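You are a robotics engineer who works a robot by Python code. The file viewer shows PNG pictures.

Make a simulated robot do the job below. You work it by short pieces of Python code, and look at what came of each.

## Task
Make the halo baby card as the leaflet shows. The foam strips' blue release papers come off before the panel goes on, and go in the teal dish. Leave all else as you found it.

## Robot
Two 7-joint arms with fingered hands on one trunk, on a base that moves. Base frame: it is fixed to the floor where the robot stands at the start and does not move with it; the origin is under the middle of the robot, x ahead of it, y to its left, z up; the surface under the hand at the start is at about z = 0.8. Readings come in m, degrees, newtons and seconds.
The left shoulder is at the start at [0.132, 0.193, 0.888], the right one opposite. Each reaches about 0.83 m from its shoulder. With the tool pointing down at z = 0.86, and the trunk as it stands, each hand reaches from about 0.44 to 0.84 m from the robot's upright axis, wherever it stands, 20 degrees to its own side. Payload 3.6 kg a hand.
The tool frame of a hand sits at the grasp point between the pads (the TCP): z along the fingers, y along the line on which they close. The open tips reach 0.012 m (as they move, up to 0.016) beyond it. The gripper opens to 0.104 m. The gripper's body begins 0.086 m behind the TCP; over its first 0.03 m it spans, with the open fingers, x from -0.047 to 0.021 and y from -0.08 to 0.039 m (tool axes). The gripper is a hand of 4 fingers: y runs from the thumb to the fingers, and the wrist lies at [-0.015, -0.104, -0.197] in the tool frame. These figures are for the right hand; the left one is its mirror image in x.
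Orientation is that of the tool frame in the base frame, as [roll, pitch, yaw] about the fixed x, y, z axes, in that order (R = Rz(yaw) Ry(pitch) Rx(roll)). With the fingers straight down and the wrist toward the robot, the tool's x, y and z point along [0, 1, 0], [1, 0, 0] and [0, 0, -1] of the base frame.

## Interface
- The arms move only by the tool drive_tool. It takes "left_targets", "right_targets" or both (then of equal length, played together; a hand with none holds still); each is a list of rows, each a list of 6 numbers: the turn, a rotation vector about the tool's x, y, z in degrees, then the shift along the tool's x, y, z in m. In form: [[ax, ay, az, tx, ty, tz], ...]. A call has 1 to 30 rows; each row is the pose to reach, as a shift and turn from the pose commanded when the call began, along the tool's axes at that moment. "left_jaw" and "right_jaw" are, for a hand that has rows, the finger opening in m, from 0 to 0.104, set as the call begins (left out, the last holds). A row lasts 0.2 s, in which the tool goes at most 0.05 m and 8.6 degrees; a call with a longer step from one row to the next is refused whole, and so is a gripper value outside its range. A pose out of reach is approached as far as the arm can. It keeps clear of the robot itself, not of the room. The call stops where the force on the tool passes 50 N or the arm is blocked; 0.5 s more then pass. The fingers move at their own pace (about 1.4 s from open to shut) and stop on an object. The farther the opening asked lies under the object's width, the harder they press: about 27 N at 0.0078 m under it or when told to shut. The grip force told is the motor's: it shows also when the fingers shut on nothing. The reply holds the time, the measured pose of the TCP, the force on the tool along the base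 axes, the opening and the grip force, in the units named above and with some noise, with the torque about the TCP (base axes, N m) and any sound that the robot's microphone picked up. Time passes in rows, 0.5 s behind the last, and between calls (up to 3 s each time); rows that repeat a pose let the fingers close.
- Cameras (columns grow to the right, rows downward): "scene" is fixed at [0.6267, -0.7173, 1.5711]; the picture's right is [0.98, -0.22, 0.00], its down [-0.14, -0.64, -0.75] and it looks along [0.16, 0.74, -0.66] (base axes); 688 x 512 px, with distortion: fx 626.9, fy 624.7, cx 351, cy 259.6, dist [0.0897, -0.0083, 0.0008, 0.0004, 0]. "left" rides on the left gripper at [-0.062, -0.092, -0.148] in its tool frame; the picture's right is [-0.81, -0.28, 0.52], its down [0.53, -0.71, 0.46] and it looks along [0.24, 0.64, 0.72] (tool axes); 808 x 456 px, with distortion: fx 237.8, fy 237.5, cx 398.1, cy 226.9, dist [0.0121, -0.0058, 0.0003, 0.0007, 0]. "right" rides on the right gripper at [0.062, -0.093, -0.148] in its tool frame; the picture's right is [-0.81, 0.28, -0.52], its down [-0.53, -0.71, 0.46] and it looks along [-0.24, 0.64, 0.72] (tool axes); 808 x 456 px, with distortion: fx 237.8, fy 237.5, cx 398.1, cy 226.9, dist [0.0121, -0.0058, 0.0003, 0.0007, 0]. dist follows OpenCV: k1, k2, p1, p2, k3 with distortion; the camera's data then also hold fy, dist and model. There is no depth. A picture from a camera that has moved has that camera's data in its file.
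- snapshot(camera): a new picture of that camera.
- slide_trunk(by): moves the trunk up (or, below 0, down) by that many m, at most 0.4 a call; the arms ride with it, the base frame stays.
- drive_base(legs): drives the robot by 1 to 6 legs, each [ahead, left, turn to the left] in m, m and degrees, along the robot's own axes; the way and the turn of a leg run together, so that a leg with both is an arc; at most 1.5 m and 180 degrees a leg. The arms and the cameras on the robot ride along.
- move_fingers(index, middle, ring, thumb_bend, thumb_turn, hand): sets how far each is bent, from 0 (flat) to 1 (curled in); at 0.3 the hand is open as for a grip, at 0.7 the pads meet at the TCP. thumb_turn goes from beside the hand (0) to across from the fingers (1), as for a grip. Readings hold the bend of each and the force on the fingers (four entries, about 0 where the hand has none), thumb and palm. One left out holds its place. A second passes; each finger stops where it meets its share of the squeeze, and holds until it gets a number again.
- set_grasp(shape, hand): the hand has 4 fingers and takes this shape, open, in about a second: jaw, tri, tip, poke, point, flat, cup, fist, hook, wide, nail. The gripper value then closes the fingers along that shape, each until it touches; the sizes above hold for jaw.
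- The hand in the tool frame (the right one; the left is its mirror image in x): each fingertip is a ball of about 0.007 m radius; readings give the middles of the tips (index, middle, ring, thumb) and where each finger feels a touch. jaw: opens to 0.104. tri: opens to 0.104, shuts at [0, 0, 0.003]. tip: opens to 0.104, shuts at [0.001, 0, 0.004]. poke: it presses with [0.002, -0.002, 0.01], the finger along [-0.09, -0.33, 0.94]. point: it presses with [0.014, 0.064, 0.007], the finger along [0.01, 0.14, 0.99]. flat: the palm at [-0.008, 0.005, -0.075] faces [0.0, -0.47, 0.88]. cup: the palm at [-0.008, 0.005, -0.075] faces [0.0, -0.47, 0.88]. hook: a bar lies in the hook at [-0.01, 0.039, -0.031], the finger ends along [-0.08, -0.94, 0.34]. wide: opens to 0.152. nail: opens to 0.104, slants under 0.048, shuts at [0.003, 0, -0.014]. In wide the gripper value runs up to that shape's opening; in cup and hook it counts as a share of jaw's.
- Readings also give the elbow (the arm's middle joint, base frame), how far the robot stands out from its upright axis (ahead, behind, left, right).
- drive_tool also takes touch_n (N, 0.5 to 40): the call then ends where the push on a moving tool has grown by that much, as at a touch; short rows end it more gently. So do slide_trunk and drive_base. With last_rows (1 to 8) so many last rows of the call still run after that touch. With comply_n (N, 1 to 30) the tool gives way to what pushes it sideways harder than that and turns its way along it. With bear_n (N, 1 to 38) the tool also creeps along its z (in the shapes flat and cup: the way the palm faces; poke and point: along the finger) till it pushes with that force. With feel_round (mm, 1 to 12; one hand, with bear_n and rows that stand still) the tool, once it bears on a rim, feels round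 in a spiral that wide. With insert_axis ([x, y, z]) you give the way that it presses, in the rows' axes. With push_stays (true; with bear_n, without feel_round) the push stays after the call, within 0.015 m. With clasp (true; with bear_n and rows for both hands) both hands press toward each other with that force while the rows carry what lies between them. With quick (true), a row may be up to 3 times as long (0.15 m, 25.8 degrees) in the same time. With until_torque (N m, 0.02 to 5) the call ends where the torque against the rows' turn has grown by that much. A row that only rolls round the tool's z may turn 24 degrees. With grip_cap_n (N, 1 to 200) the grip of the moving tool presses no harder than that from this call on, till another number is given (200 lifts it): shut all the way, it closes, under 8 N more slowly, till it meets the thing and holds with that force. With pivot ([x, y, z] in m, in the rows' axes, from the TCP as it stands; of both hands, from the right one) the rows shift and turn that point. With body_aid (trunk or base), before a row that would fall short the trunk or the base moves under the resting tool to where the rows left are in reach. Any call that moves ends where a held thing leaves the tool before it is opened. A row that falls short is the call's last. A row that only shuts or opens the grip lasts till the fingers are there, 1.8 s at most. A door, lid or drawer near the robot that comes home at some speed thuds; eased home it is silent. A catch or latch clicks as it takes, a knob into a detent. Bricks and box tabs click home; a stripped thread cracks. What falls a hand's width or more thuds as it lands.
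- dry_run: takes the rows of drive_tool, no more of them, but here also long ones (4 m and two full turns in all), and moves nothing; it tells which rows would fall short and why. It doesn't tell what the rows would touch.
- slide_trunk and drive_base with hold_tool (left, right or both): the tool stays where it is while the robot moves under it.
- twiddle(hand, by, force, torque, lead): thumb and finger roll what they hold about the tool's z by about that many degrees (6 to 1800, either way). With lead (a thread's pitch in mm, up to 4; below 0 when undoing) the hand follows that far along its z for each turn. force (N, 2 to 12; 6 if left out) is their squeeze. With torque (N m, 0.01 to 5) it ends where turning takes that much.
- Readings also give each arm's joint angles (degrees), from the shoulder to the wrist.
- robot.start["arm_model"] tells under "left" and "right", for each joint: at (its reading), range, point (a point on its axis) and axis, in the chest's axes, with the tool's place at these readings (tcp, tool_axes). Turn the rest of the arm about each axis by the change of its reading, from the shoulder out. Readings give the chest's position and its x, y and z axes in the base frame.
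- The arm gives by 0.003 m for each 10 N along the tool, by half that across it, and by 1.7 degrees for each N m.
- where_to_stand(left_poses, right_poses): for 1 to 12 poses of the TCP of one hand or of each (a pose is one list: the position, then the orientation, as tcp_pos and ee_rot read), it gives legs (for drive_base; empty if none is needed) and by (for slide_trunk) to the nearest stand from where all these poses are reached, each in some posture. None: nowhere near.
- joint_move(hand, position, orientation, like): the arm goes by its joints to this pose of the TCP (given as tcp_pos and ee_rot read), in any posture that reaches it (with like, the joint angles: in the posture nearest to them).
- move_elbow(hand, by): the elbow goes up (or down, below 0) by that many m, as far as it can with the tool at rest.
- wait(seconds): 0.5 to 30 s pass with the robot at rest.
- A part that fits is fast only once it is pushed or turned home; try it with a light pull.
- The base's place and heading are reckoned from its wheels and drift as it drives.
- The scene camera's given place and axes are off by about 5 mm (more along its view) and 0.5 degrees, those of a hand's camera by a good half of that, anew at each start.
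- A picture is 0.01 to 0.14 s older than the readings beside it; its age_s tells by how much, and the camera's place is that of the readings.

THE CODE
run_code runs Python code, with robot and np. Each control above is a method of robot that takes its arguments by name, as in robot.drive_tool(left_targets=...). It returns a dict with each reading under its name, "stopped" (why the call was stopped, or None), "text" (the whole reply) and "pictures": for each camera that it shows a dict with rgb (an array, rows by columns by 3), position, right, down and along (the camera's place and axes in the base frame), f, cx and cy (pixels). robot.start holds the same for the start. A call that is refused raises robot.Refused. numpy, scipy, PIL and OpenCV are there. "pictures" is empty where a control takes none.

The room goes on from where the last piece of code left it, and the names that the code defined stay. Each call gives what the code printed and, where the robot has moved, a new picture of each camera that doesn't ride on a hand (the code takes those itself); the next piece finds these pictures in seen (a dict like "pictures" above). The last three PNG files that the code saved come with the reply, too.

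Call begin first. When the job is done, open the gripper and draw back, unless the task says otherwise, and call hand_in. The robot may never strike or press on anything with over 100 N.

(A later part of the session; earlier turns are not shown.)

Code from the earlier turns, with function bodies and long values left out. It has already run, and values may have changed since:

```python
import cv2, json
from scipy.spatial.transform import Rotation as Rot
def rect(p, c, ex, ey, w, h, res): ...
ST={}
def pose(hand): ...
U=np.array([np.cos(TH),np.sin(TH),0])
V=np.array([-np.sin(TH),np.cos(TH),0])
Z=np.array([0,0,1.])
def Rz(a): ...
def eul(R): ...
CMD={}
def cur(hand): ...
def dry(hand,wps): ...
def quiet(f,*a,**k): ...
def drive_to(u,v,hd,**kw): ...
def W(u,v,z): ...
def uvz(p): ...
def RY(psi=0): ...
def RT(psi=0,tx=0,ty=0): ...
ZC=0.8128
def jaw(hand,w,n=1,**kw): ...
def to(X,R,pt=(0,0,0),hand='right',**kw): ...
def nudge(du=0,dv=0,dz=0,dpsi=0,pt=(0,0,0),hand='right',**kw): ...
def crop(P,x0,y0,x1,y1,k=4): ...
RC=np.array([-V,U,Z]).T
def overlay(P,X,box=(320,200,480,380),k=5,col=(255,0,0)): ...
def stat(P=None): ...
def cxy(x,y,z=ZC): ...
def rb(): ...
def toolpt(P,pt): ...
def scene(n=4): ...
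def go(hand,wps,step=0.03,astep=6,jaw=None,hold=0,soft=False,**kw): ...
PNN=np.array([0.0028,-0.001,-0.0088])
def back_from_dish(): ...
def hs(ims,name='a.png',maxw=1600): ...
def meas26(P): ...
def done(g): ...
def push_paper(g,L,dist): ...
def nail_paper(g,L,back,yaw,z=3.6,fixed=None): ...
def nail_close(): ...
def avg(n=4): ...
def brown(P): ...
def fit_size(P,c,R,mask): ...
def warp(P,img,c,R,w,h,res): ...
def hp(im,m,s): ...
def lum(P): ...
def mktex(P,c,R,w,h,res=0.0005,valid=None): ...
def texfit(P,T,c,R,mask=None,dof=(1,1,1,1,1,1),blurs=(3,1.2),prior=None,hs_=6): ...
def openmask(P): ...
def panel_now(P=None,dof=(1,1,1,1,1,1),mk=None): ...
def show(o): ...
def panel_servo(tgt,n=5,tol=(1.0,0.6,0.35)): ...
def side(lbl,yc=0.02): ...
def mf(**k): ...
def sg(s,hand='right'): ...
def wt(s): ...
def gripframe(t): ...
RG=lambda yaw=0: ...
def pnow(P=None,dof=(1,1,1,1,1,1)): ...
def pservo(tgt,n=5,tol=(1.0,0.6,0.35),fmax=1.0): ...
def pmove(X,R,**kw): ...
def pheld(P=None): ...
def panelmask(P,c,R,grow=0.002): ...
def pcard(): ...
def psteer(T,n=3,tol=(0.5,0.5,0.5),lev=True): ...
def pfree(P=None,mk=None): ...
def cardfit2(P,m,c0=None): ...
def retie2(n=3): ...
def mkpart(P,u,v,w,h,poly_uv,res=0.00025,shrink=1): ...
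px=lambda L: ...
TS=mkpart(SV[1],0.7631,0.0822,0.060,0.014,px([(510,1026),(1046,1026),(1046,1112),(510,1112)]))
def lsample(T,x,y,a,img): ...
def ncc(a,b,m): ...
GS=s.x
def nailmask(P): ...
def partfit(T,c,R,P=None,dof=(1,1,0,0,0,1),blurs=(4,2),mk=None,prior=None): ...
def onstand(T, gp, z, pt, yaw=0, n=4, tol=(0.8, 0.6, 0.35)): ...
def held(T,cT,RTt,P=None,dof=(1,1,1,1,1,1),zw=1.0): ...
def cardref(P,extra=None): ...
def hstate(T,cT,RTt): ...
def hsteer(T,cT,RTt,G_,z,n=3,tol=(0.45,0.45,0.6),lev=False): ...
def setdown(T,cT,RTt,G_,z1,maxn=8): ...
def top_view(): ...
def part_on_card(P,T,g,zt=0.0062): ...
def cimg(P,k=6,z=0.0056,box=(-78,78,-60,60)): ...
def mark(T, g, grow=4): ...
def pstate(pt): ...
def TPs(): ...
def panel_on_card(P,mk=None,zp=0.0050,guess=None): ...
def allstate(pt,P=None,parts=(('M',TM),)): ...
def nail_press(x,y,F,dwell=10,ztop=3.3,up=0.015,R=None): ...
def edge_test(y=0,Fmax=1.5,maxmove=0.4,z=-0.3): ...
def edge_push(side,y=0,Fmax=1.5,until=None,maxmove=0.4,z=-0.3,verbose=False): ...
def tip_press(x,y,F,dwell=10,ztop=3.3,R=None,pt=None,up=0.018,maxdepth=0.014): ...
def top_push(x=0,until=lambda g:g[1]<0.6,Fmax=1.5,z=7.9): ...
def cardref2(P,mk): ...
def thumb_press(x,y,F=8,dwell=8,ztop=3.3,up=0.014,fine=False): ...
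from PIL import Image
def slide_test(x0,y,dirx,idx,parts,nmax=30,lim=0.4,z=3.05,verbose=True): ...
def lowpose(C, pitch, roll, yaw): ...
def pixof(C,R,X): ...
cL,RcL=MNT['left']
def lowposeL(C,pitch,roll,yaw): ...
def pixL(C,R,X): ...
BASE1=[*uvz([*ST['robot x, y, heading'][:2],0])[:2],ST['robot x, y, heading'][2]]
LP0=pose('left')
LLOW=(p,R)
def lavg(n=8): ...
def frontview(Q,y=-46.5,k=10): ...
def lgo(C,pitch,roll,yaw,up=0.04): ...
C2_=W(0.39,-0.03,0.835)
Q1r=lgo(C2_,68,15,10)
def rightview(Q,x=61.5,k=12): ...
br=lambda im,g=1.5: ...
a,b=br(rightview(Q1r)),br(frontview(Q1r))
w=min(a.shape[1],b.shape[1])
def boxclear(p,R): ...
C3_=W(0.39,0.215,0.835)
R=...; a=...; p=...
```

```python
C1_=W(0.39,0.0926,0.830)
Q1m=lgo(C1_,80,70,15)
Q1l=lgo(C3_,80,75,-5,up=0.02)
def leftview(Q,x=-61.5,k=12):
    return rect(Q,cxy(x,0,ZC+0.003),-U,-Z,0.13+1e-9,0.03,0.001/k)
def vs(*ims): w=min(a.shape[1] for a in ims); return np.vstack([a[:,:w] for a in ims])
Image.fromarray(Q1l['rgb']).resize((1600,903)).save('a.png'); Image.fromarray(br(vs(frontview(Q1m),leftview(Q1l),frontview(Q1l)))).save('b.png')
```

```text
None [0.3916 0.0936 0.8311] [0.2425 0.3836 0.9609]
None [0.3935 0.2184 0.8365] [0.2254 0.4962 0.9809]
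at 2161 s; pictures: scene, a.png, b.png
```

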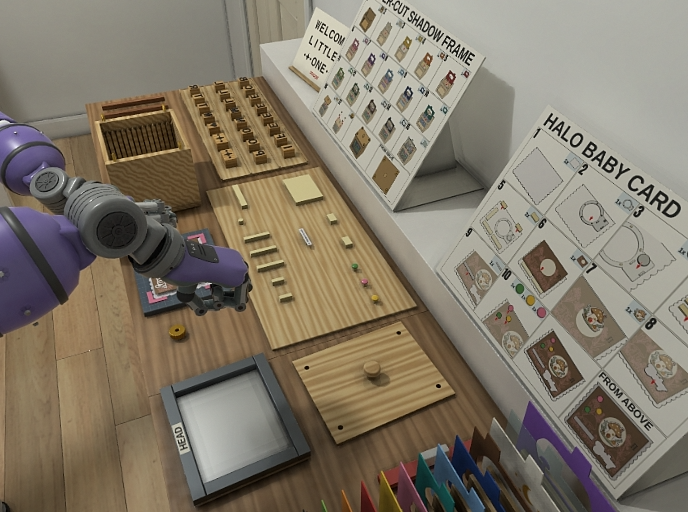

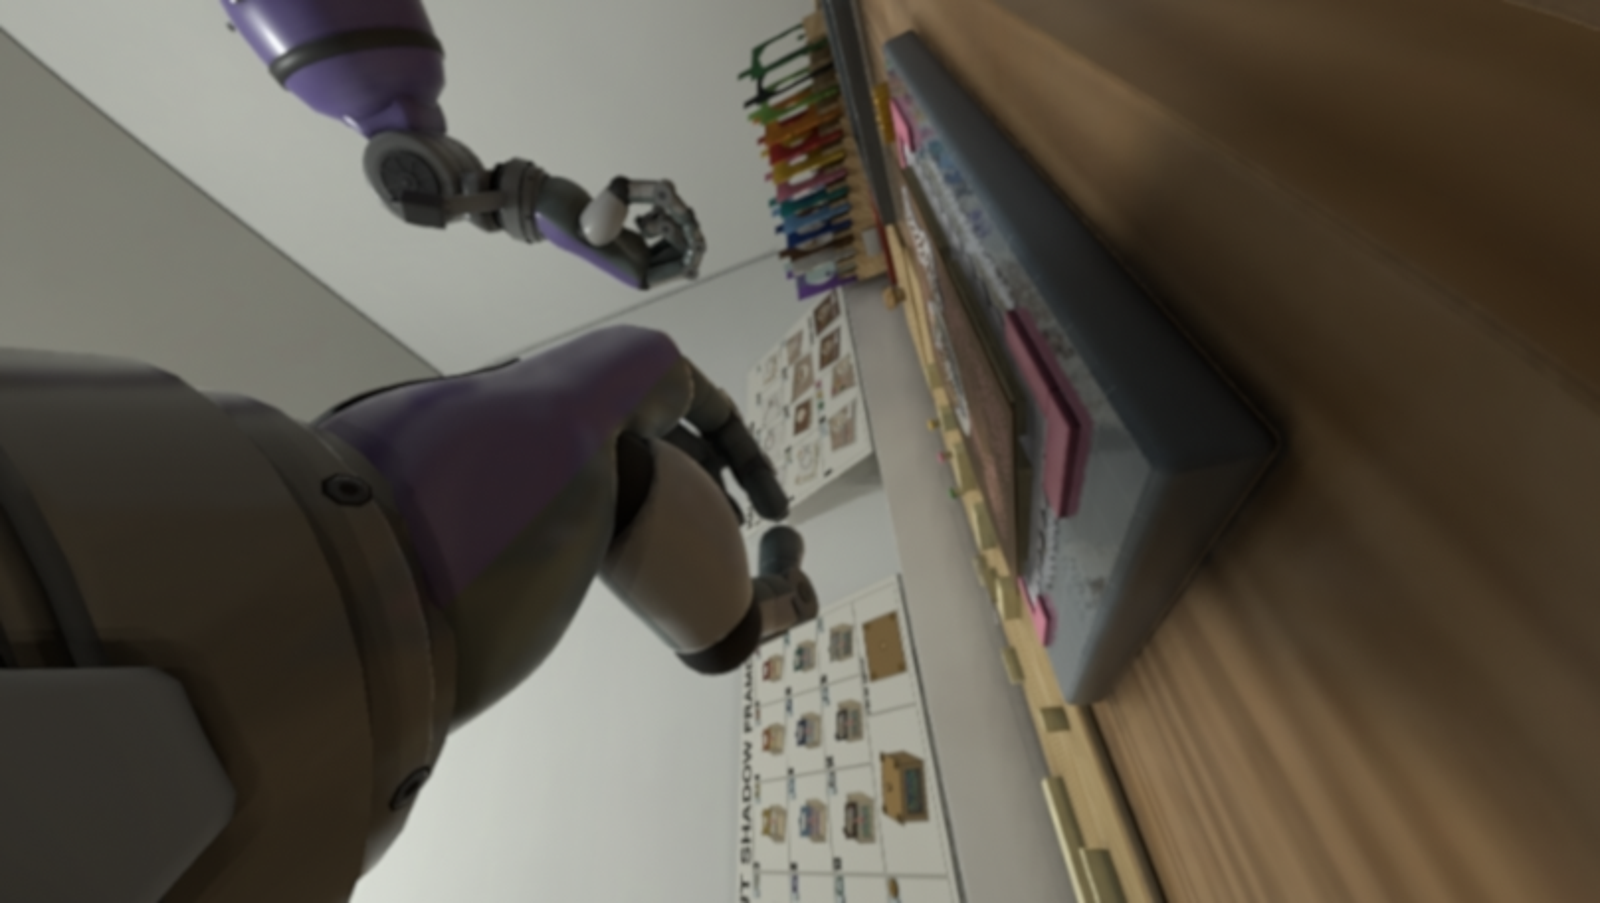

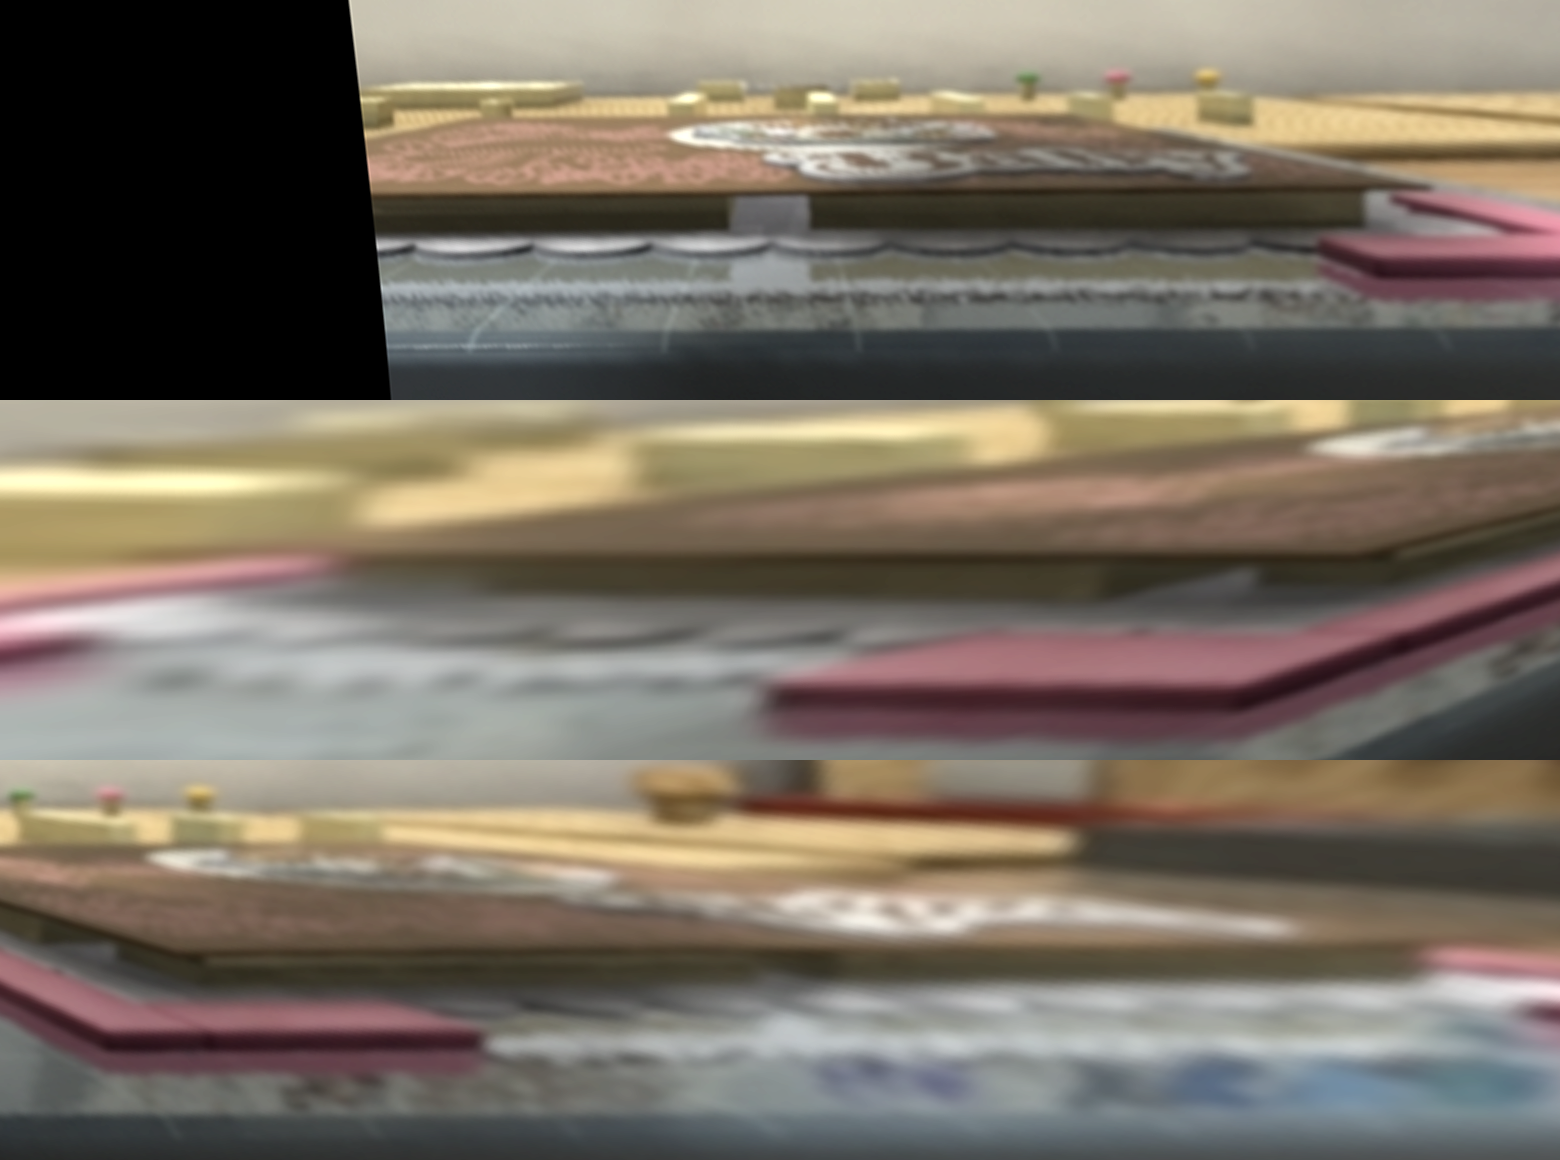

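```python
def lpark():
    p0,R0=cur('left'); p,R=LLOW
    pm,Rm=lowposeL(C1_+Z*0.06,80,70,5)
    quiet(go,'left',[(p0+Z*0.025,R0),(pm,Rm),(p+Z*0.12,R),(p+Z*0.24,R),(p+Z*0.30+V*0.15,R),LP0],hold=1); print('left at',uvz(pose('left')[0]),ST['left_joint angles'])
def lunpark():
    p,R=LLOW; quiet(go,'left',[(p+Z*0.30+V*0.15,R),(p+Z*0.24,R),(p+Z*0.08,R)],hold=1)
lpark()
CMD.clear(); rb(); to(W(0.55,-0.03,0.92),RY(0)); P=top_view(); print(panel_on_card(P)[:3])
edge_push(-1,0,until=lambda g:g[0]>0.7)
P=top_view(); print(panel_on_card(P)[:3])
```

```text
left at [0.3912 0.6128 1.1799] [125.4, 75.0, -50.0, 91.6, 82.7, -99.2, 13.3]
(array([-1.17, -0.68,  0.39]), 0.986, 307)
edge -1 tip [-70.2   0.7  -0.3] panel [ 0.88 -0.72  0.85] moved [2.38 0.19 0.15] force -0.04 0.1
(array([ 1.26, -0.5 ,  0.48]), 0.986, 307)
at 2190 s; pictures: scene
```

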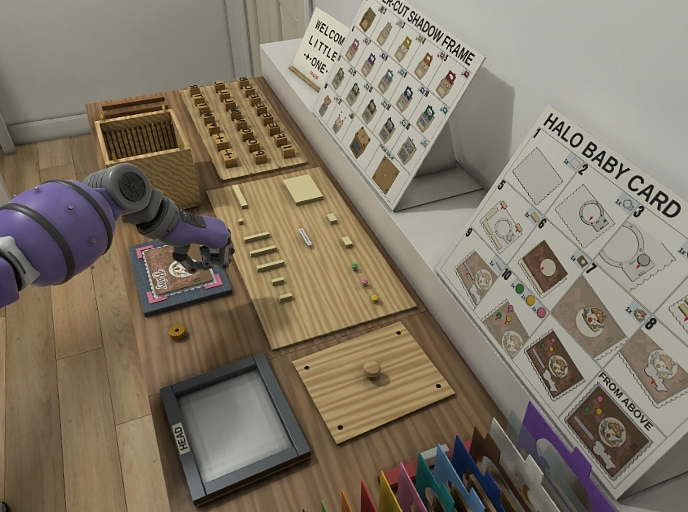

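```python
to(W(0.55,-0.03,0.93),RY(0)); to(W(0.55,-0.20,0.96),RY(0))
lunpark()
Q2r=lgo(C2_,68,15,10,up=0.02)
Q2m=lgo(C1_,80,70,15)
Q2l=lgo(C3_,80,75,-5,up=0.02)
Image.fromarray(br(vs(frontview(Q1m)[120:300],frontview(Q2m)[120:300],rightview(Q1r)[80:330],rightview(Q2r)[80:330],leftview(Q1l)[80:330],leftview(Q2l)[80:330]),1.9)).save('b.png')
```

```text
None [ 0.3895 -0.0273  0.8316] [0.2052 0.2821 0.938 ]
None [0.3914 0.0941 0.8309] [0.2524 0.3805 0.9856]
None [0.3934 0.2189 0.8349] [0.2399 0.4945 1.009 ]
at 2211 s; pictures: scene, b.png
```

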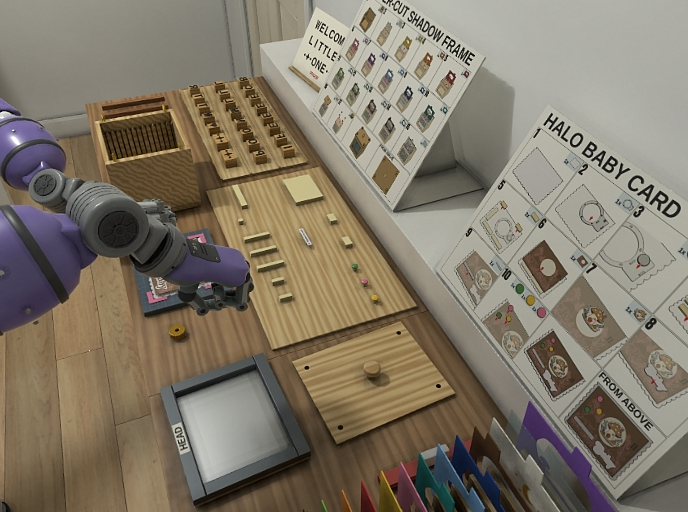

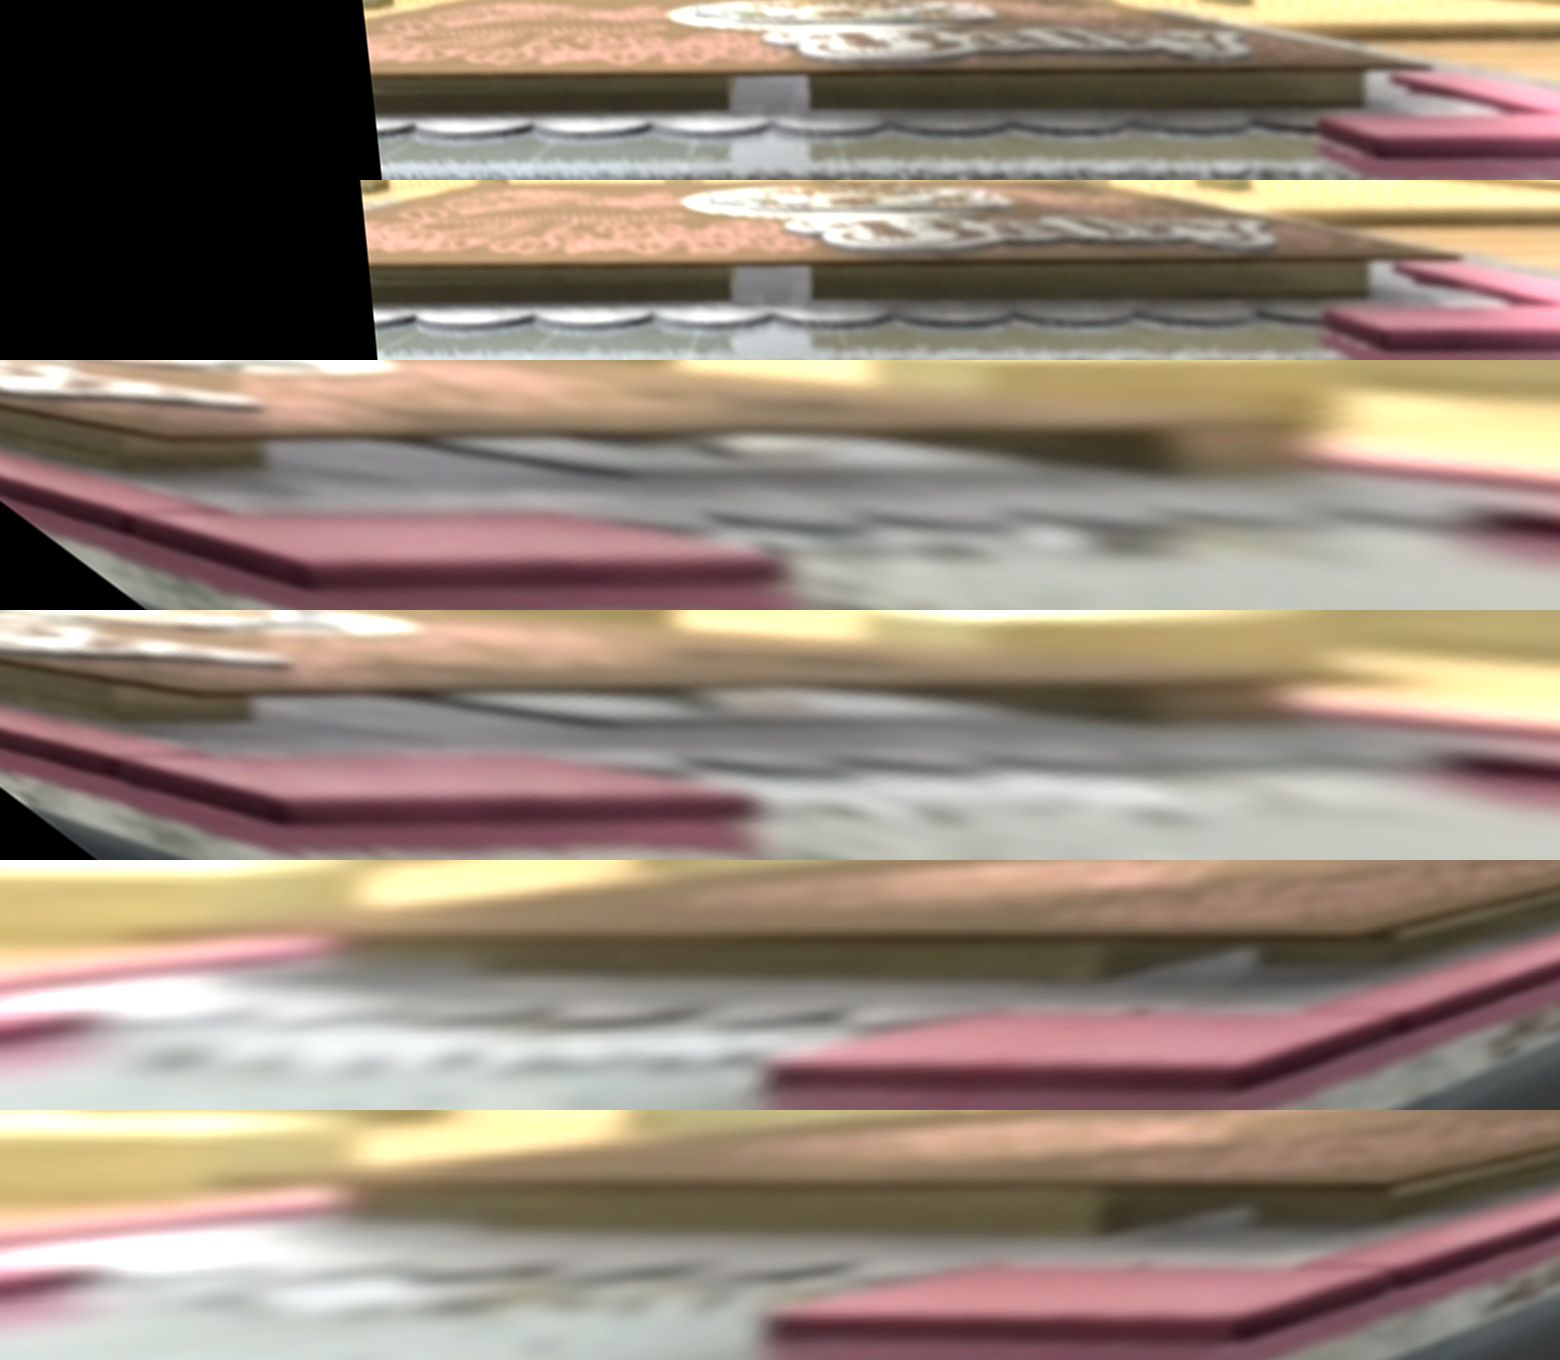

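```python
lpark()
import linecache
ks=sorted([k for k in linecache.cache if k.startswith('code')],key=lambda k:int(k[4:])); print(len(ks),ks[:3],ks[-3:])
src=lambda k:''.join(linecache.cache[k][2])
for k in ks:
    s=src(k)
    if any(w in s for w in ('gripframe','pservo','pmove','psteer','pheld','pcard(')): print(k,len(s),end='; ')
```

```text
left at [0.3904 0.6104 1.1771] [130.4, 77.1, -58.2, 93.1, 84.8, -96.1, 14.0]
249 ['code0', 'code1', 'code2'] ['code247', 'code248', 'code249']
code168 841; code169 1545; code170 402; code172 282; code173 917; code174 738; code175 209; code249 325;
at 2220 s; pictures: scene
```

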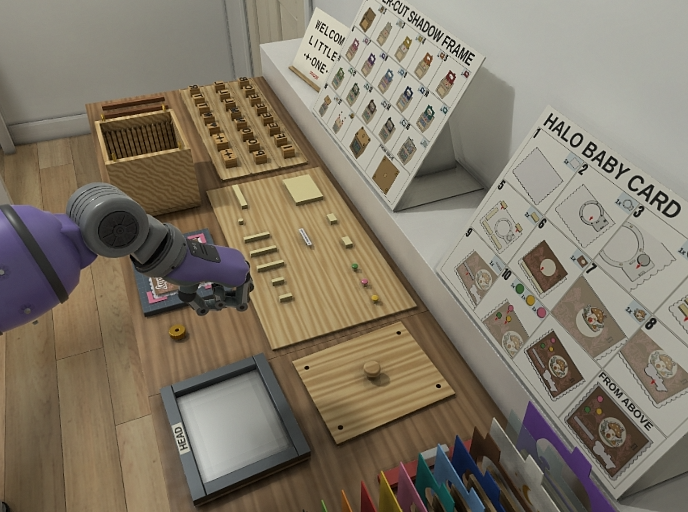

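```python
CMD.clear(); rb(); to(W(0.50,-0.10,0.94),RY(0))
drive_to(*BASE1)
rb(); to(W(0.60,-0.03,0.90),RY(0)); retie2()
print(ST['trunk travel left (down, up)'],ST['right_joint angles'],uvz(pose('left')[0]))
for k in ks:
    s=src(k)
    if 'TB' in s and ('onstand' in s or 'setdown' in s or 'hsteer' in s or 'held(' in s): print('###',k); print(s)
```

```text
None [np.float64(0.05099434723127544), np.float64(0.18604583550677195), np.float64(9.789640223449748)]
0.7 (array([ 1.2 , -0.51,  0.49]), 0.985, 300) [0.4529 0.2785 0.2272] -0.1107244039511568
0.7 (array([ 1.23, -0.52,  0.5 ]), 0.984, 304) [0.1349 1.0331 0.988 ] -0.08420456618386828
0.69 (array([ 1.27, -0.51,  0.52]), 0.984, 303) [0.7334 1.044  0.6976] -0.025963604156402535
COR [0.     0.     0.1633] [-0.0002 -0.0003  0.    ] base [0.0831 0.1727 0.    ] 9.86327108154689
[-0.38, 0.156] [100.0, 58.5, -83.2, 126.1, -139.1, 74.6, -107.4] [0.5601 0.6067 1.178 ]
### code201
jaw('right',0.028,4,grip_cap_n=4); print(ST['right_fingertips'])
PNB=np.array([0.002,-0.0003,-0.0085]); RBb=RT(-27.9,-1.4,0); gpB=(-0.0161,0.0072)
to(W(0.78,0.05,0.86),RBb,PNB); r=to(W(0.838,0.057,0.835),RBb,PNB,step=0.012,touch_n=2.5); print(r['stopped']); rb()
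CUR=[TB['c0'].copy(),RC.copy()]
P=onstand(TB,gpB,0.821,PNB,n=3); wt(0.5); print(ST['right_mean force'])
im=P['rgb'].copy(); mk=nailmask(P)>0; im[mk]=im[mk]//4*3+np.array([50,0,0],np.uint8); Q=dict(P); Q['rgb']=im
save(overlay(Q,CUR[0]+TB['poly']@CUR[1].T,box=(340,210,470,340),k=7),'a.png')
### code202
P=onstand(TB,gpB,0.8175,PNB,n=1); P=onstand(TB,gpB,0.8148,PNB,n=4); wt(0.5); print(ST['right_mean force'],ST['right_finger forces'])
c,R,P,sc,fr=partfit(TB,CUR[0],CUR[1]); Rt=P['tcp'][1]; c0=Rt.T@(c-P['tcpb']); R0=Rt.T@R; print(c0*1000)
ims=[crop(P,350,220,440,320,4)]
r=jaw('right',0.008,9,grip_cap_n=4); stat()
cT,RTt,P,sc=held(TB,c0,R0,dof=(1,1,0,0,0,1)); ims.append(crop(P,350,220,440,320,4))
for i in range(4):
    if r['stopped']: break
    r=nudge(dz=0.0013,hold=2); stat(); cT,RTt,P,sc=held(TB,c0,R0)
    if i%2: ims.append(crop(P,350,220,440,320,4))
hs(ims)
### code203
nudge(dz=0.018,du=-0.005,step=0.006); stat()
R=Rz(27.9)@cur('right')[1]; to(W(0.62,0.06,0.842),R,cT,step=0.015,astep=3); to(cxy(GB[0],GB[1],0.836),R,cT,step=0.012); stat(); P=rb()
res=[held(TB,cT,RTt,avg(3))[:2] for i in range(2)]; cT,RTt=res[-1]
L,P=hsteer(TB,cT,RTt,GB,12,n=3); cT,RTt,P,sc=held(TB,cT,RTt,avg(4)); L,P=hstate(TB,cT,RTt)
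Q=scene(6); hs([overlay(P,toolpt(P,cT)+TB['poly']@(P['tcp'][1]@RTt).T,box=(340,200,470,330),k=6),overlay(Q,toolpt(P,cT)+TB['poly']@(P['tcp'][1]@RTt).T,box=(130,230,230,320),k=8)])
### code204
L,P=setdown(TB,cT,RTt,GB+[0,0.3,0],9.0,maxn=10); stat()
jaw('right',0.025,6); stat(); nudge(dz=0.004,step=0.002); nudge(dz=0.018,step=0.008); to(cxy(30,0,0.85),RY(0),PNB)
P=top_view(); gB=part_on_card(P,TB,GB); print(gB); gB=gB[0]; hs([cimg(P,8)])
at 2227 s; pictures: scene
```

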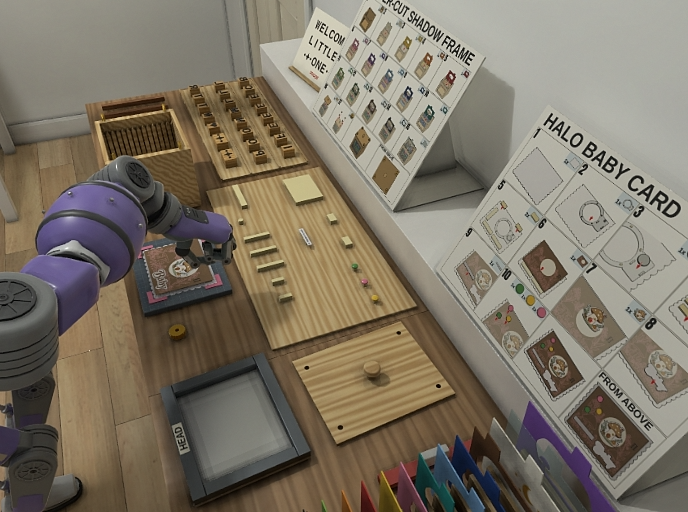

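```python
jaw('right',0.016,6,grip_cap_n=4); print(ST['right_fingertips'],ST['right_grip_width'])
RSn=RT(0,-1.8,0); PNS=np.array([0.0025,-0.0007,-0.0085])
print(uvz(TS['c0']),TS['poly']*1000)
to(W(0.70,0.04,0.86),RSn,PNS); rb(); r=to(W(0.7631,0.0822,0.835),RSn,PNS,step=0.012); rb()
CUR=[TS['c0'].copy(),RC.copy()]
c,R,P,sc,fr=partfit(TS,CUR[0],CUR[1],blurs=(8,4,2)); print(uvz(c),eul(RC.T@R),sc,fr)
im=P['rgb'].copy(); mk=nailmask(P)>0; im[mk]=im[mk]//4*3+np.array([50,0,0],np.uint8); Q=dict(P); Q['rgb']=im
hs([overlay(Q,c+TS['poly']@R.T,box=(340,210,470,340),k=6),cv2.resize(TS['rgb'],None,fx=3,fy=3)])
```

```text
[[0.0031, 0.0161, -0.0134], [-0.0089, -0.0034, -0.0485], [-0.0245, -0.0074, -0.0558], [0.0027, -0.0157, -0.0154]] 0.0156
[0.7631 0.0822 0.8164] [[-26.8   4.3   0. ]
 [ 26.8   4.3   0. ]
 [ 26.8  -4.3   0. ]
 [-26.8  -4.3   0. ]]
[0.7626 0.0811 0.8164] [ 0.      0.     -0.4643] 0.971 0.22
at 2233 s; pictures: scene, a.png
```

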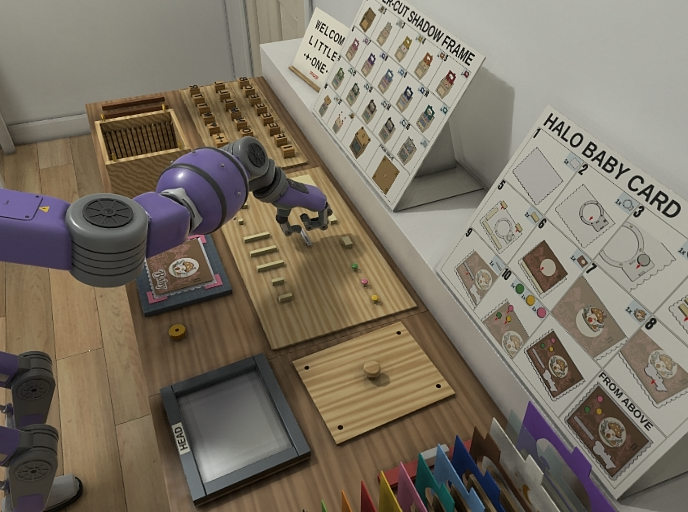

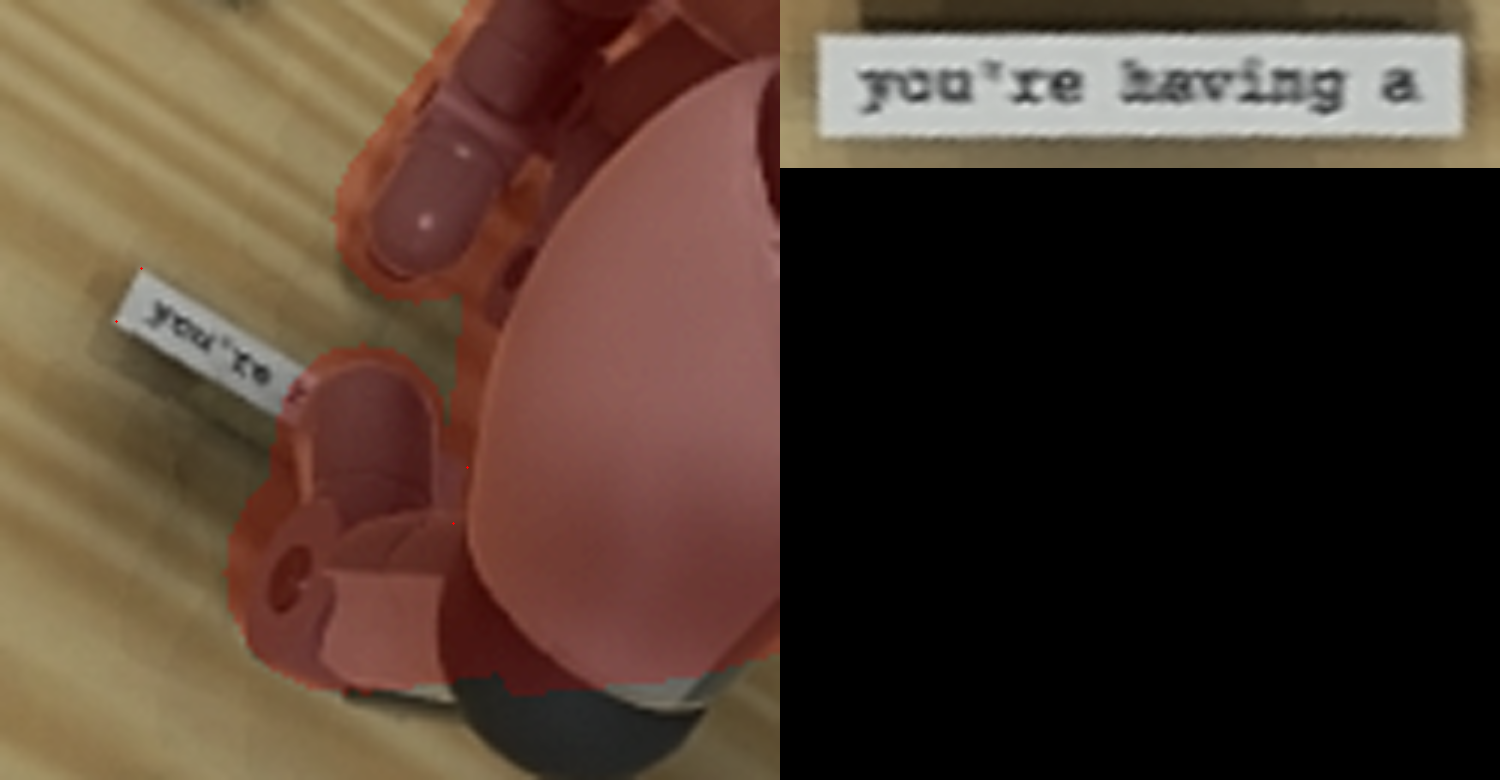

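```python
CUR=[c,R]; RSn=RT(-0.5,-2.2,0); PNS=PNN.copy()
p,R_0=cur('right'); to(p+R_0@PNS,RSn,PNS)
P=onstand(TS,(0,0),0.821,PNS,n=3); P=onstand(TS,(0,0),0.8175,PNS,n=1); P=onstand(TS,(0,0),0.8148,PNS,n=4); wt(0.5); print(ST['right_mean force'],ST['right_finger forces'])
c,R,P,sc,fr=partfit(TS,CUR[0],CUR[1]); Rt=P['tcp'][1]; c0=Rt.T@(c-P['tcpb']); R0=Rt.T@R; print(c0*1000)
hs([crop(P,350,220,440,320,7)])
```

```text
part [0.7622 0.0816 0.8164] -0.6 0.977 0.22 to go [ -1.1  -0.4 -12.7] Fz -0.02
  part [0.7635 0.081  0.8164] -0.3 0.978 0.2 to go [-0.  -1.  -1.5] Fz -0.05
  part [0.762  0.0824 0.8164] -0.4 0.982 0.22 to go [ 0.2  0.1 -0.1] Fz -0.13
  part [0.762  0.0824 0.8164] -0.4 0.981 0.22 to go [ 0.2  0.1 -3.6] Fz -0.13
  part [0.7625 0.0811 0.8164] -0.2 0.974 0.24 to go [ 0.6 -0.  -1.1] Fz -0.02
  part [0.7625 0.0811 0.8164] -0.2 0.974 0.24 to go [ 0.6 -0.  -3.8] Fz -0.02
  part [0.7625 0.0826 0.8164] -0.1 0.965 0.27 to go [-1.   0.7  1.3] Fz -0.04
  part [0.7632 0.0825 0.8164] 0.1 0.959 0.29 to go [ 1.  -0.3  0. ] Fz -0.18
  part [0.7629 0.0811 0.8164] 0.0 0.97 0.27 to go [-0.2  0.2  0.2] Fz 0.22
[-0.3, -0.08, -0.15] [0.1, 0.0, 0.0, 0.0, 0.1, 0.1]
[  2.9236  -1.1482 -10.5729]
at 2238 s; pictures: scene, a.png
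```

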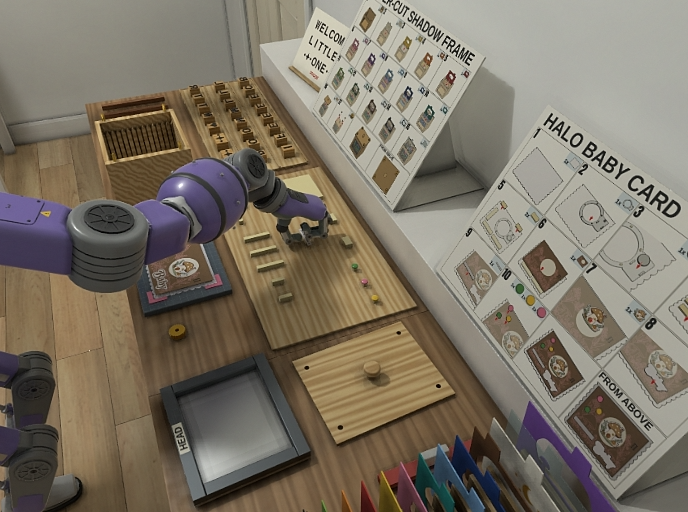

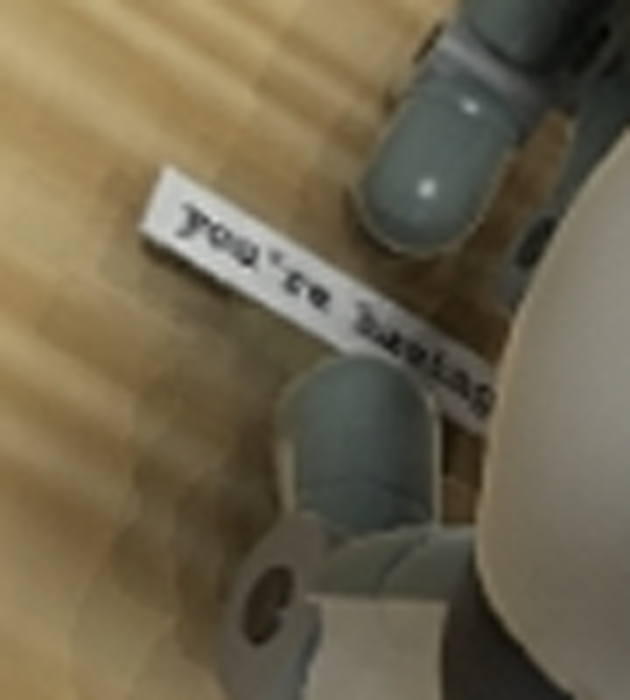

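```python
ims=[]
r=jaw('right',0.0,9,grip_cap_n=4); stat(); print(ST['right_fingertips'])
cT,RTt,P,sc=held(TS,c0,R0,dof=(1,1,0,0,0,1)); ims.append(crop(P,350,220,440,320,5))
for i in range(4):
    if r['stopped']: break
    r=nudge(dz=0.0013,hold=2); stat(); cT,RTt,P,sc=held(TS,c0,R0)
    if i%2: ims.append(crop(P,350,220,440,320,5))
hs(ims)
```

```text
w 0.0042 ff [4.0, 0.0, 0.1, 0.1, 1.4, 0.0] F [1.54, 0.11, 1.71] touch [[0.004, 0.0019, -0.0097], [0.002, -0.0065, -0.0103]] 
[[0.004, 0.0076, -0.014], [-0.0087, -0.004, -0.0543], [-0.0249, -0.0058, -0.0621], [0.0019, -0.0107, -0.0149]]
  in hand [  3.3  -2.3 -10.6] [-0.  -0.   0.2] z 0.8173 0.977 0.17
w 0.0041 ff [4.3, 0.0, 0.0, 0.1, 0.9, 0.0] F [3.55, 0.1, 0.78] touch [[0.003, 0.0021, -0.0086], [0.0066, -0.006, -0.009]] 
  in hand [ 2.9 -1.5 -9.7] [-0.7 -0.8 -0.4] z 0.8167 0.978 0.17
w 0.0031 ff [3.5, 0.0, 0.0, 0.0, 0.5, 0.0] F [2.98, 0.07, -1.05] touch [[0.0001, 0.0025, -0.0079], [0.0048, -0.0061, -0.0105]] 
  in hand [ 3.2 -1.9 -9.9] [-10.8   1.3   1.5] z 0.8171 0.973 0.16
w 0.0033 ff [3.6, 0.0, 0.1, 0.1, 0.0, 0.0] F [3.16, 0.47, -1.0] touch [[-0.0002, 0.0033, -0.0074]] 
  in hand [ 3.3 -1.5 -9.9] [-13.8   0.1   3.7] z 0.8185 0.974 0.17
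w 0.0027 ff [5.7, 0.0, 0.0, 0.0, 4.1, 0.0] F [0.26, -0.06, 0.07] touch [[0.0024, 0.0021, -0.0087], [0.0054, -0.0056, -0.0109]] 
  in hand [  3.5  -3.6 -11.2] [24.5  1.8  0.7] z 0.8213 0.56 0.14
at 2244 s; pictures: scene, a.png
```

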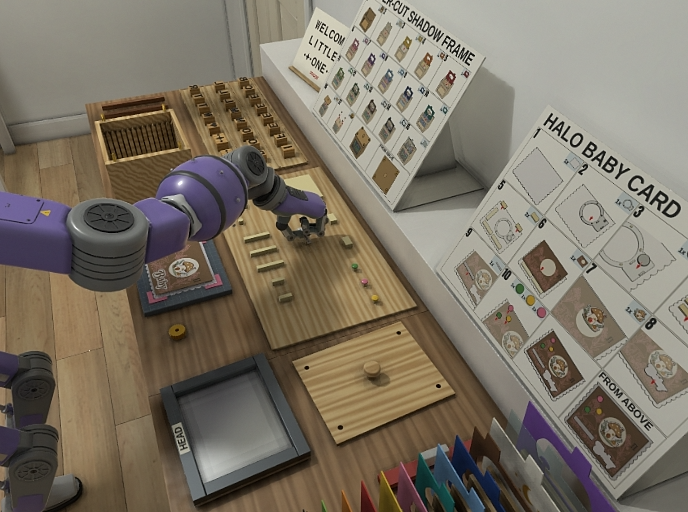

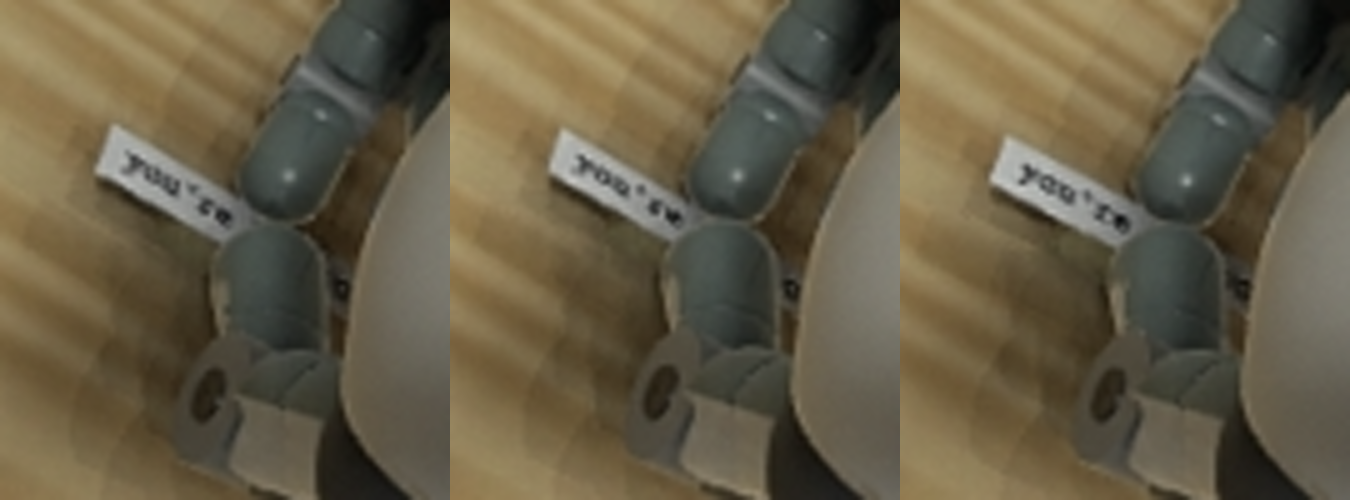

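```python
R1_=R0@Rot.from_rotvec(np.radians([16,0,0])).as_matrix(); c1_=np.array([0.0033,-0.0018,-0.0100])
for i in range(3):
    wt(1.0); stat(); cT,RTt,P,sc=held(TS,c1_,R1_,avg(3))
for a in (-16,0):
    held(TS,c1_,R0@Rot.from_rotvec(np.radians([a,0,0])).as_matrix(),P)
Q=scene(6); q=toolpt(P,cT)+TS['poly']@(P['tcp'][1]@RTt).T
hs([overlay(P,q,box=(350,220,440,320),k=8),overlay(Q,q,box=(270,195,345,270),k=10)])
```

```text
w 0.0026 ff [5.7, 0.1, 0.1, 0.0, 4.7, 0.0] F [-0.43, -0.16, 0.18] touch [[0.0016, 0.0013, -0.0091], [0.0045, -0.006, -0.0092]] 
  in hand [ 3.  -2.  -9.3] [-18.4  -1.1   2.5] z 0.8195 0.985 0.16
w 0.0026 ff [5.7, 0.0, 0.0, 0.1, 4.7, 0.0] F [0.01, 0.09, -0.04] touch [[0.0019, 0.0016, -0.0086], [0.0046, -0.0058, -0.0093]] 
  in hand [ 3.1 -2.1 -9.4] [-19.1  -0.5   2.7] z 0.8197 0.985 0.16
w 0.0026 ff [5.7, 0.0, 0.0, 0.1, 4.7, 0.0] F [0.01, 0.15, -0.14] touch [[0.0018, 0.0017, -0.0098], [0.0048, -0.0059, -0.009]] 
  in hand [ 3.1 -2.1 -9.4] [-18.6  -0.4   2.7] z 0.8196 0.985 0.16
  in hand [ 3.3 -2.3 -9.7] [11.9 -0.6  3.1] z 0.82 0.984 0.16
  in hand [ 3.1 -2.1 -9.5] [-3.7 -1.   2.5] z 0.8197 0.985 0.16
at 2247 s; pictures: scene, a.png
```

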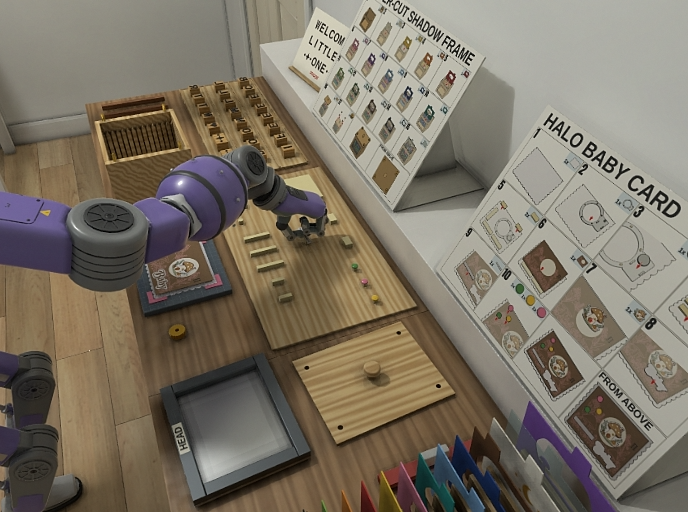

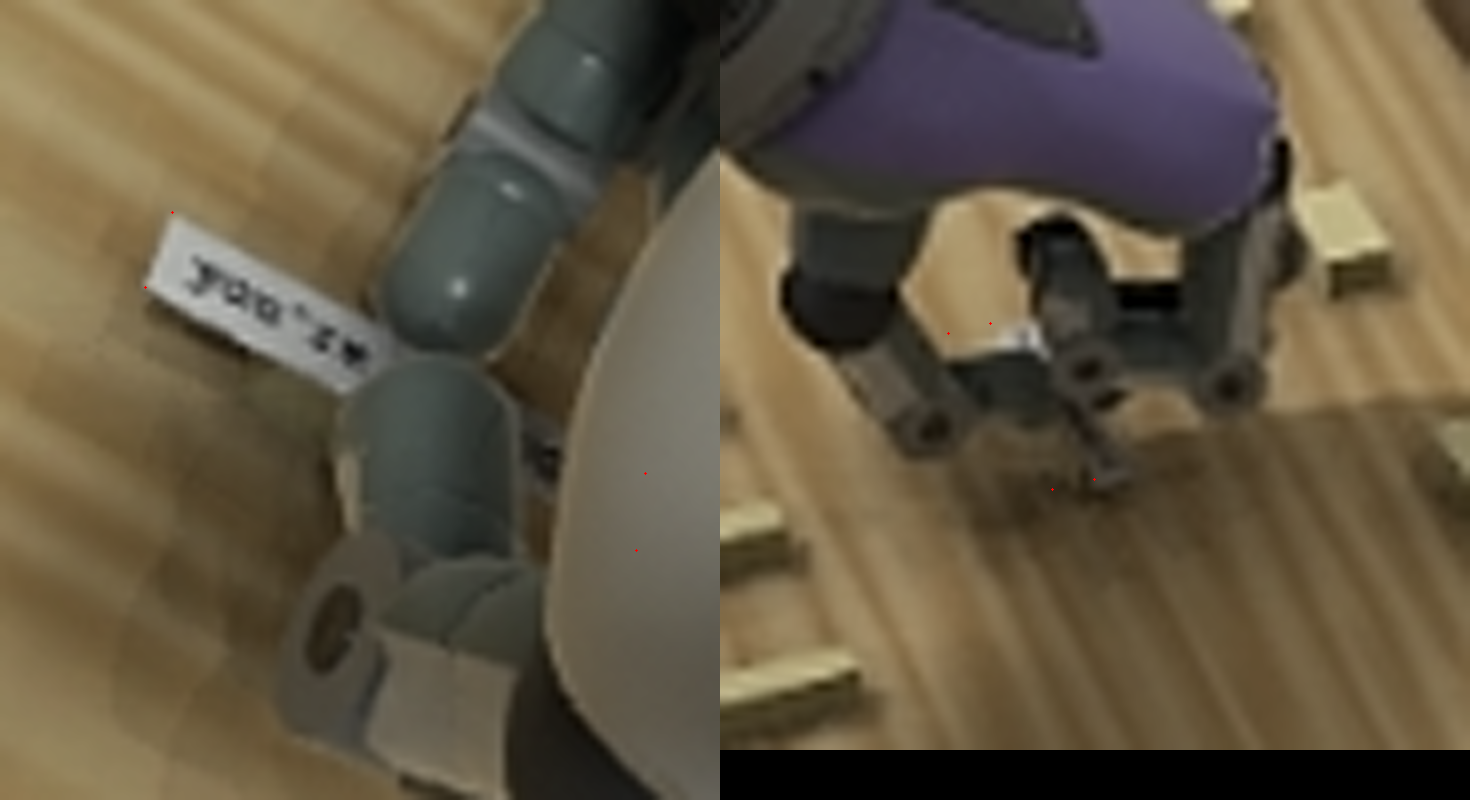

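```python
cT,RTt,P,sc=held(TS,c1_,R0,avg(3))
nudge(dz=0.018,du=-0.005,step=0.006); stat()
Rw=cur('right')[1]; yw=eul(RC.T@Rw@RTt)[2]; print('yaw',yw); R=Rz(-yw)@Rw
to(W(0.62,0.10,0.842),R,cT,step=0.015,astep=3); to(cxy(GS[0],GS[1],0.836),R,cT,step=0.012); stat(); P=rb()
res=[held(TS,cT,RTt,avg(3))[:2] for i in range(2)]; cT,RTt=res[-1]
L,P=hsteer(TS,cT,RTt,GS,12,n=3); cT,RTt,P,sc=held(TS,cT,RTt,avg(4)); L,P=hstate(TS,cT,RTt)
hs([overlay(P,toolpt(P,cT)+TS['poly']@(P['tcp'][1]@RTt).T,box=(320,190,480,340),k=6)])
```

```text
in hand [ 3.1 -2.1 -9.5] [-3.8 -1.   2.7] z 0.8197 0.985 0.16
w 0.0026 ff [5.9, 0.0, 0.0, 0.0, 4.8, 0.1] F [0.01, 0.15, -0.14] touch [[0.0024, 0.0022, -0.0091], [0.0047, -0.006, -0.009]] 
yaw 2.5275506481754944
w 0.0026 ff [7.0, 0.0, 0.1, 0.0, 5.6, 0.0] F [0.01, 0.15, -0.14] touch [[0.0015, 0.0023, -0.0089], [0.0046, -0.0052, -0.0086]] 
  in hand [ 3.  -1.8 -9.1] [ 1.8 -0.5 -1. ] z 0.8356 0.983 0.16
  in hand [ 3.1 -2.  -9.3] [ 1.  -0.2 -0.9] z 0.8358 0.983 0.16
  on card [-32.74 -30.25  22.38  -2.57  -1.05  -1.24] 0.795 [-0.8 -0.5  0.6] Fz -0.14
  on card [-31.58 -30.88  11.4   -2.58  -1.07  -0.2 ] 0.853 [-0.4 -1.1  0.6] Fz 0.28
  on card [-31.25 -29.73  11.3   -2.54  -1.21  -0.2 ] 0.856 [-0.8 -1.2  1.4] Fz -0.05
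  on card [-31.27 -29.87  12.68  -2.62  -1.1   -0.18] 0.867 [ 0.5 -1.2  0.7] Fz -0.07
  in hand [ 3.  -1.8 -9.1] [ 1.3 -0.5 -0.3] z 0.826 0.983 0.16
  on card [-31.13 -29.63  12.4   -1.34  -1.59  -0.48] 0.867 [ 0.4 -1.1  0.8] Fz -0.07
at 2256 s; pictures: scene, a.png
```

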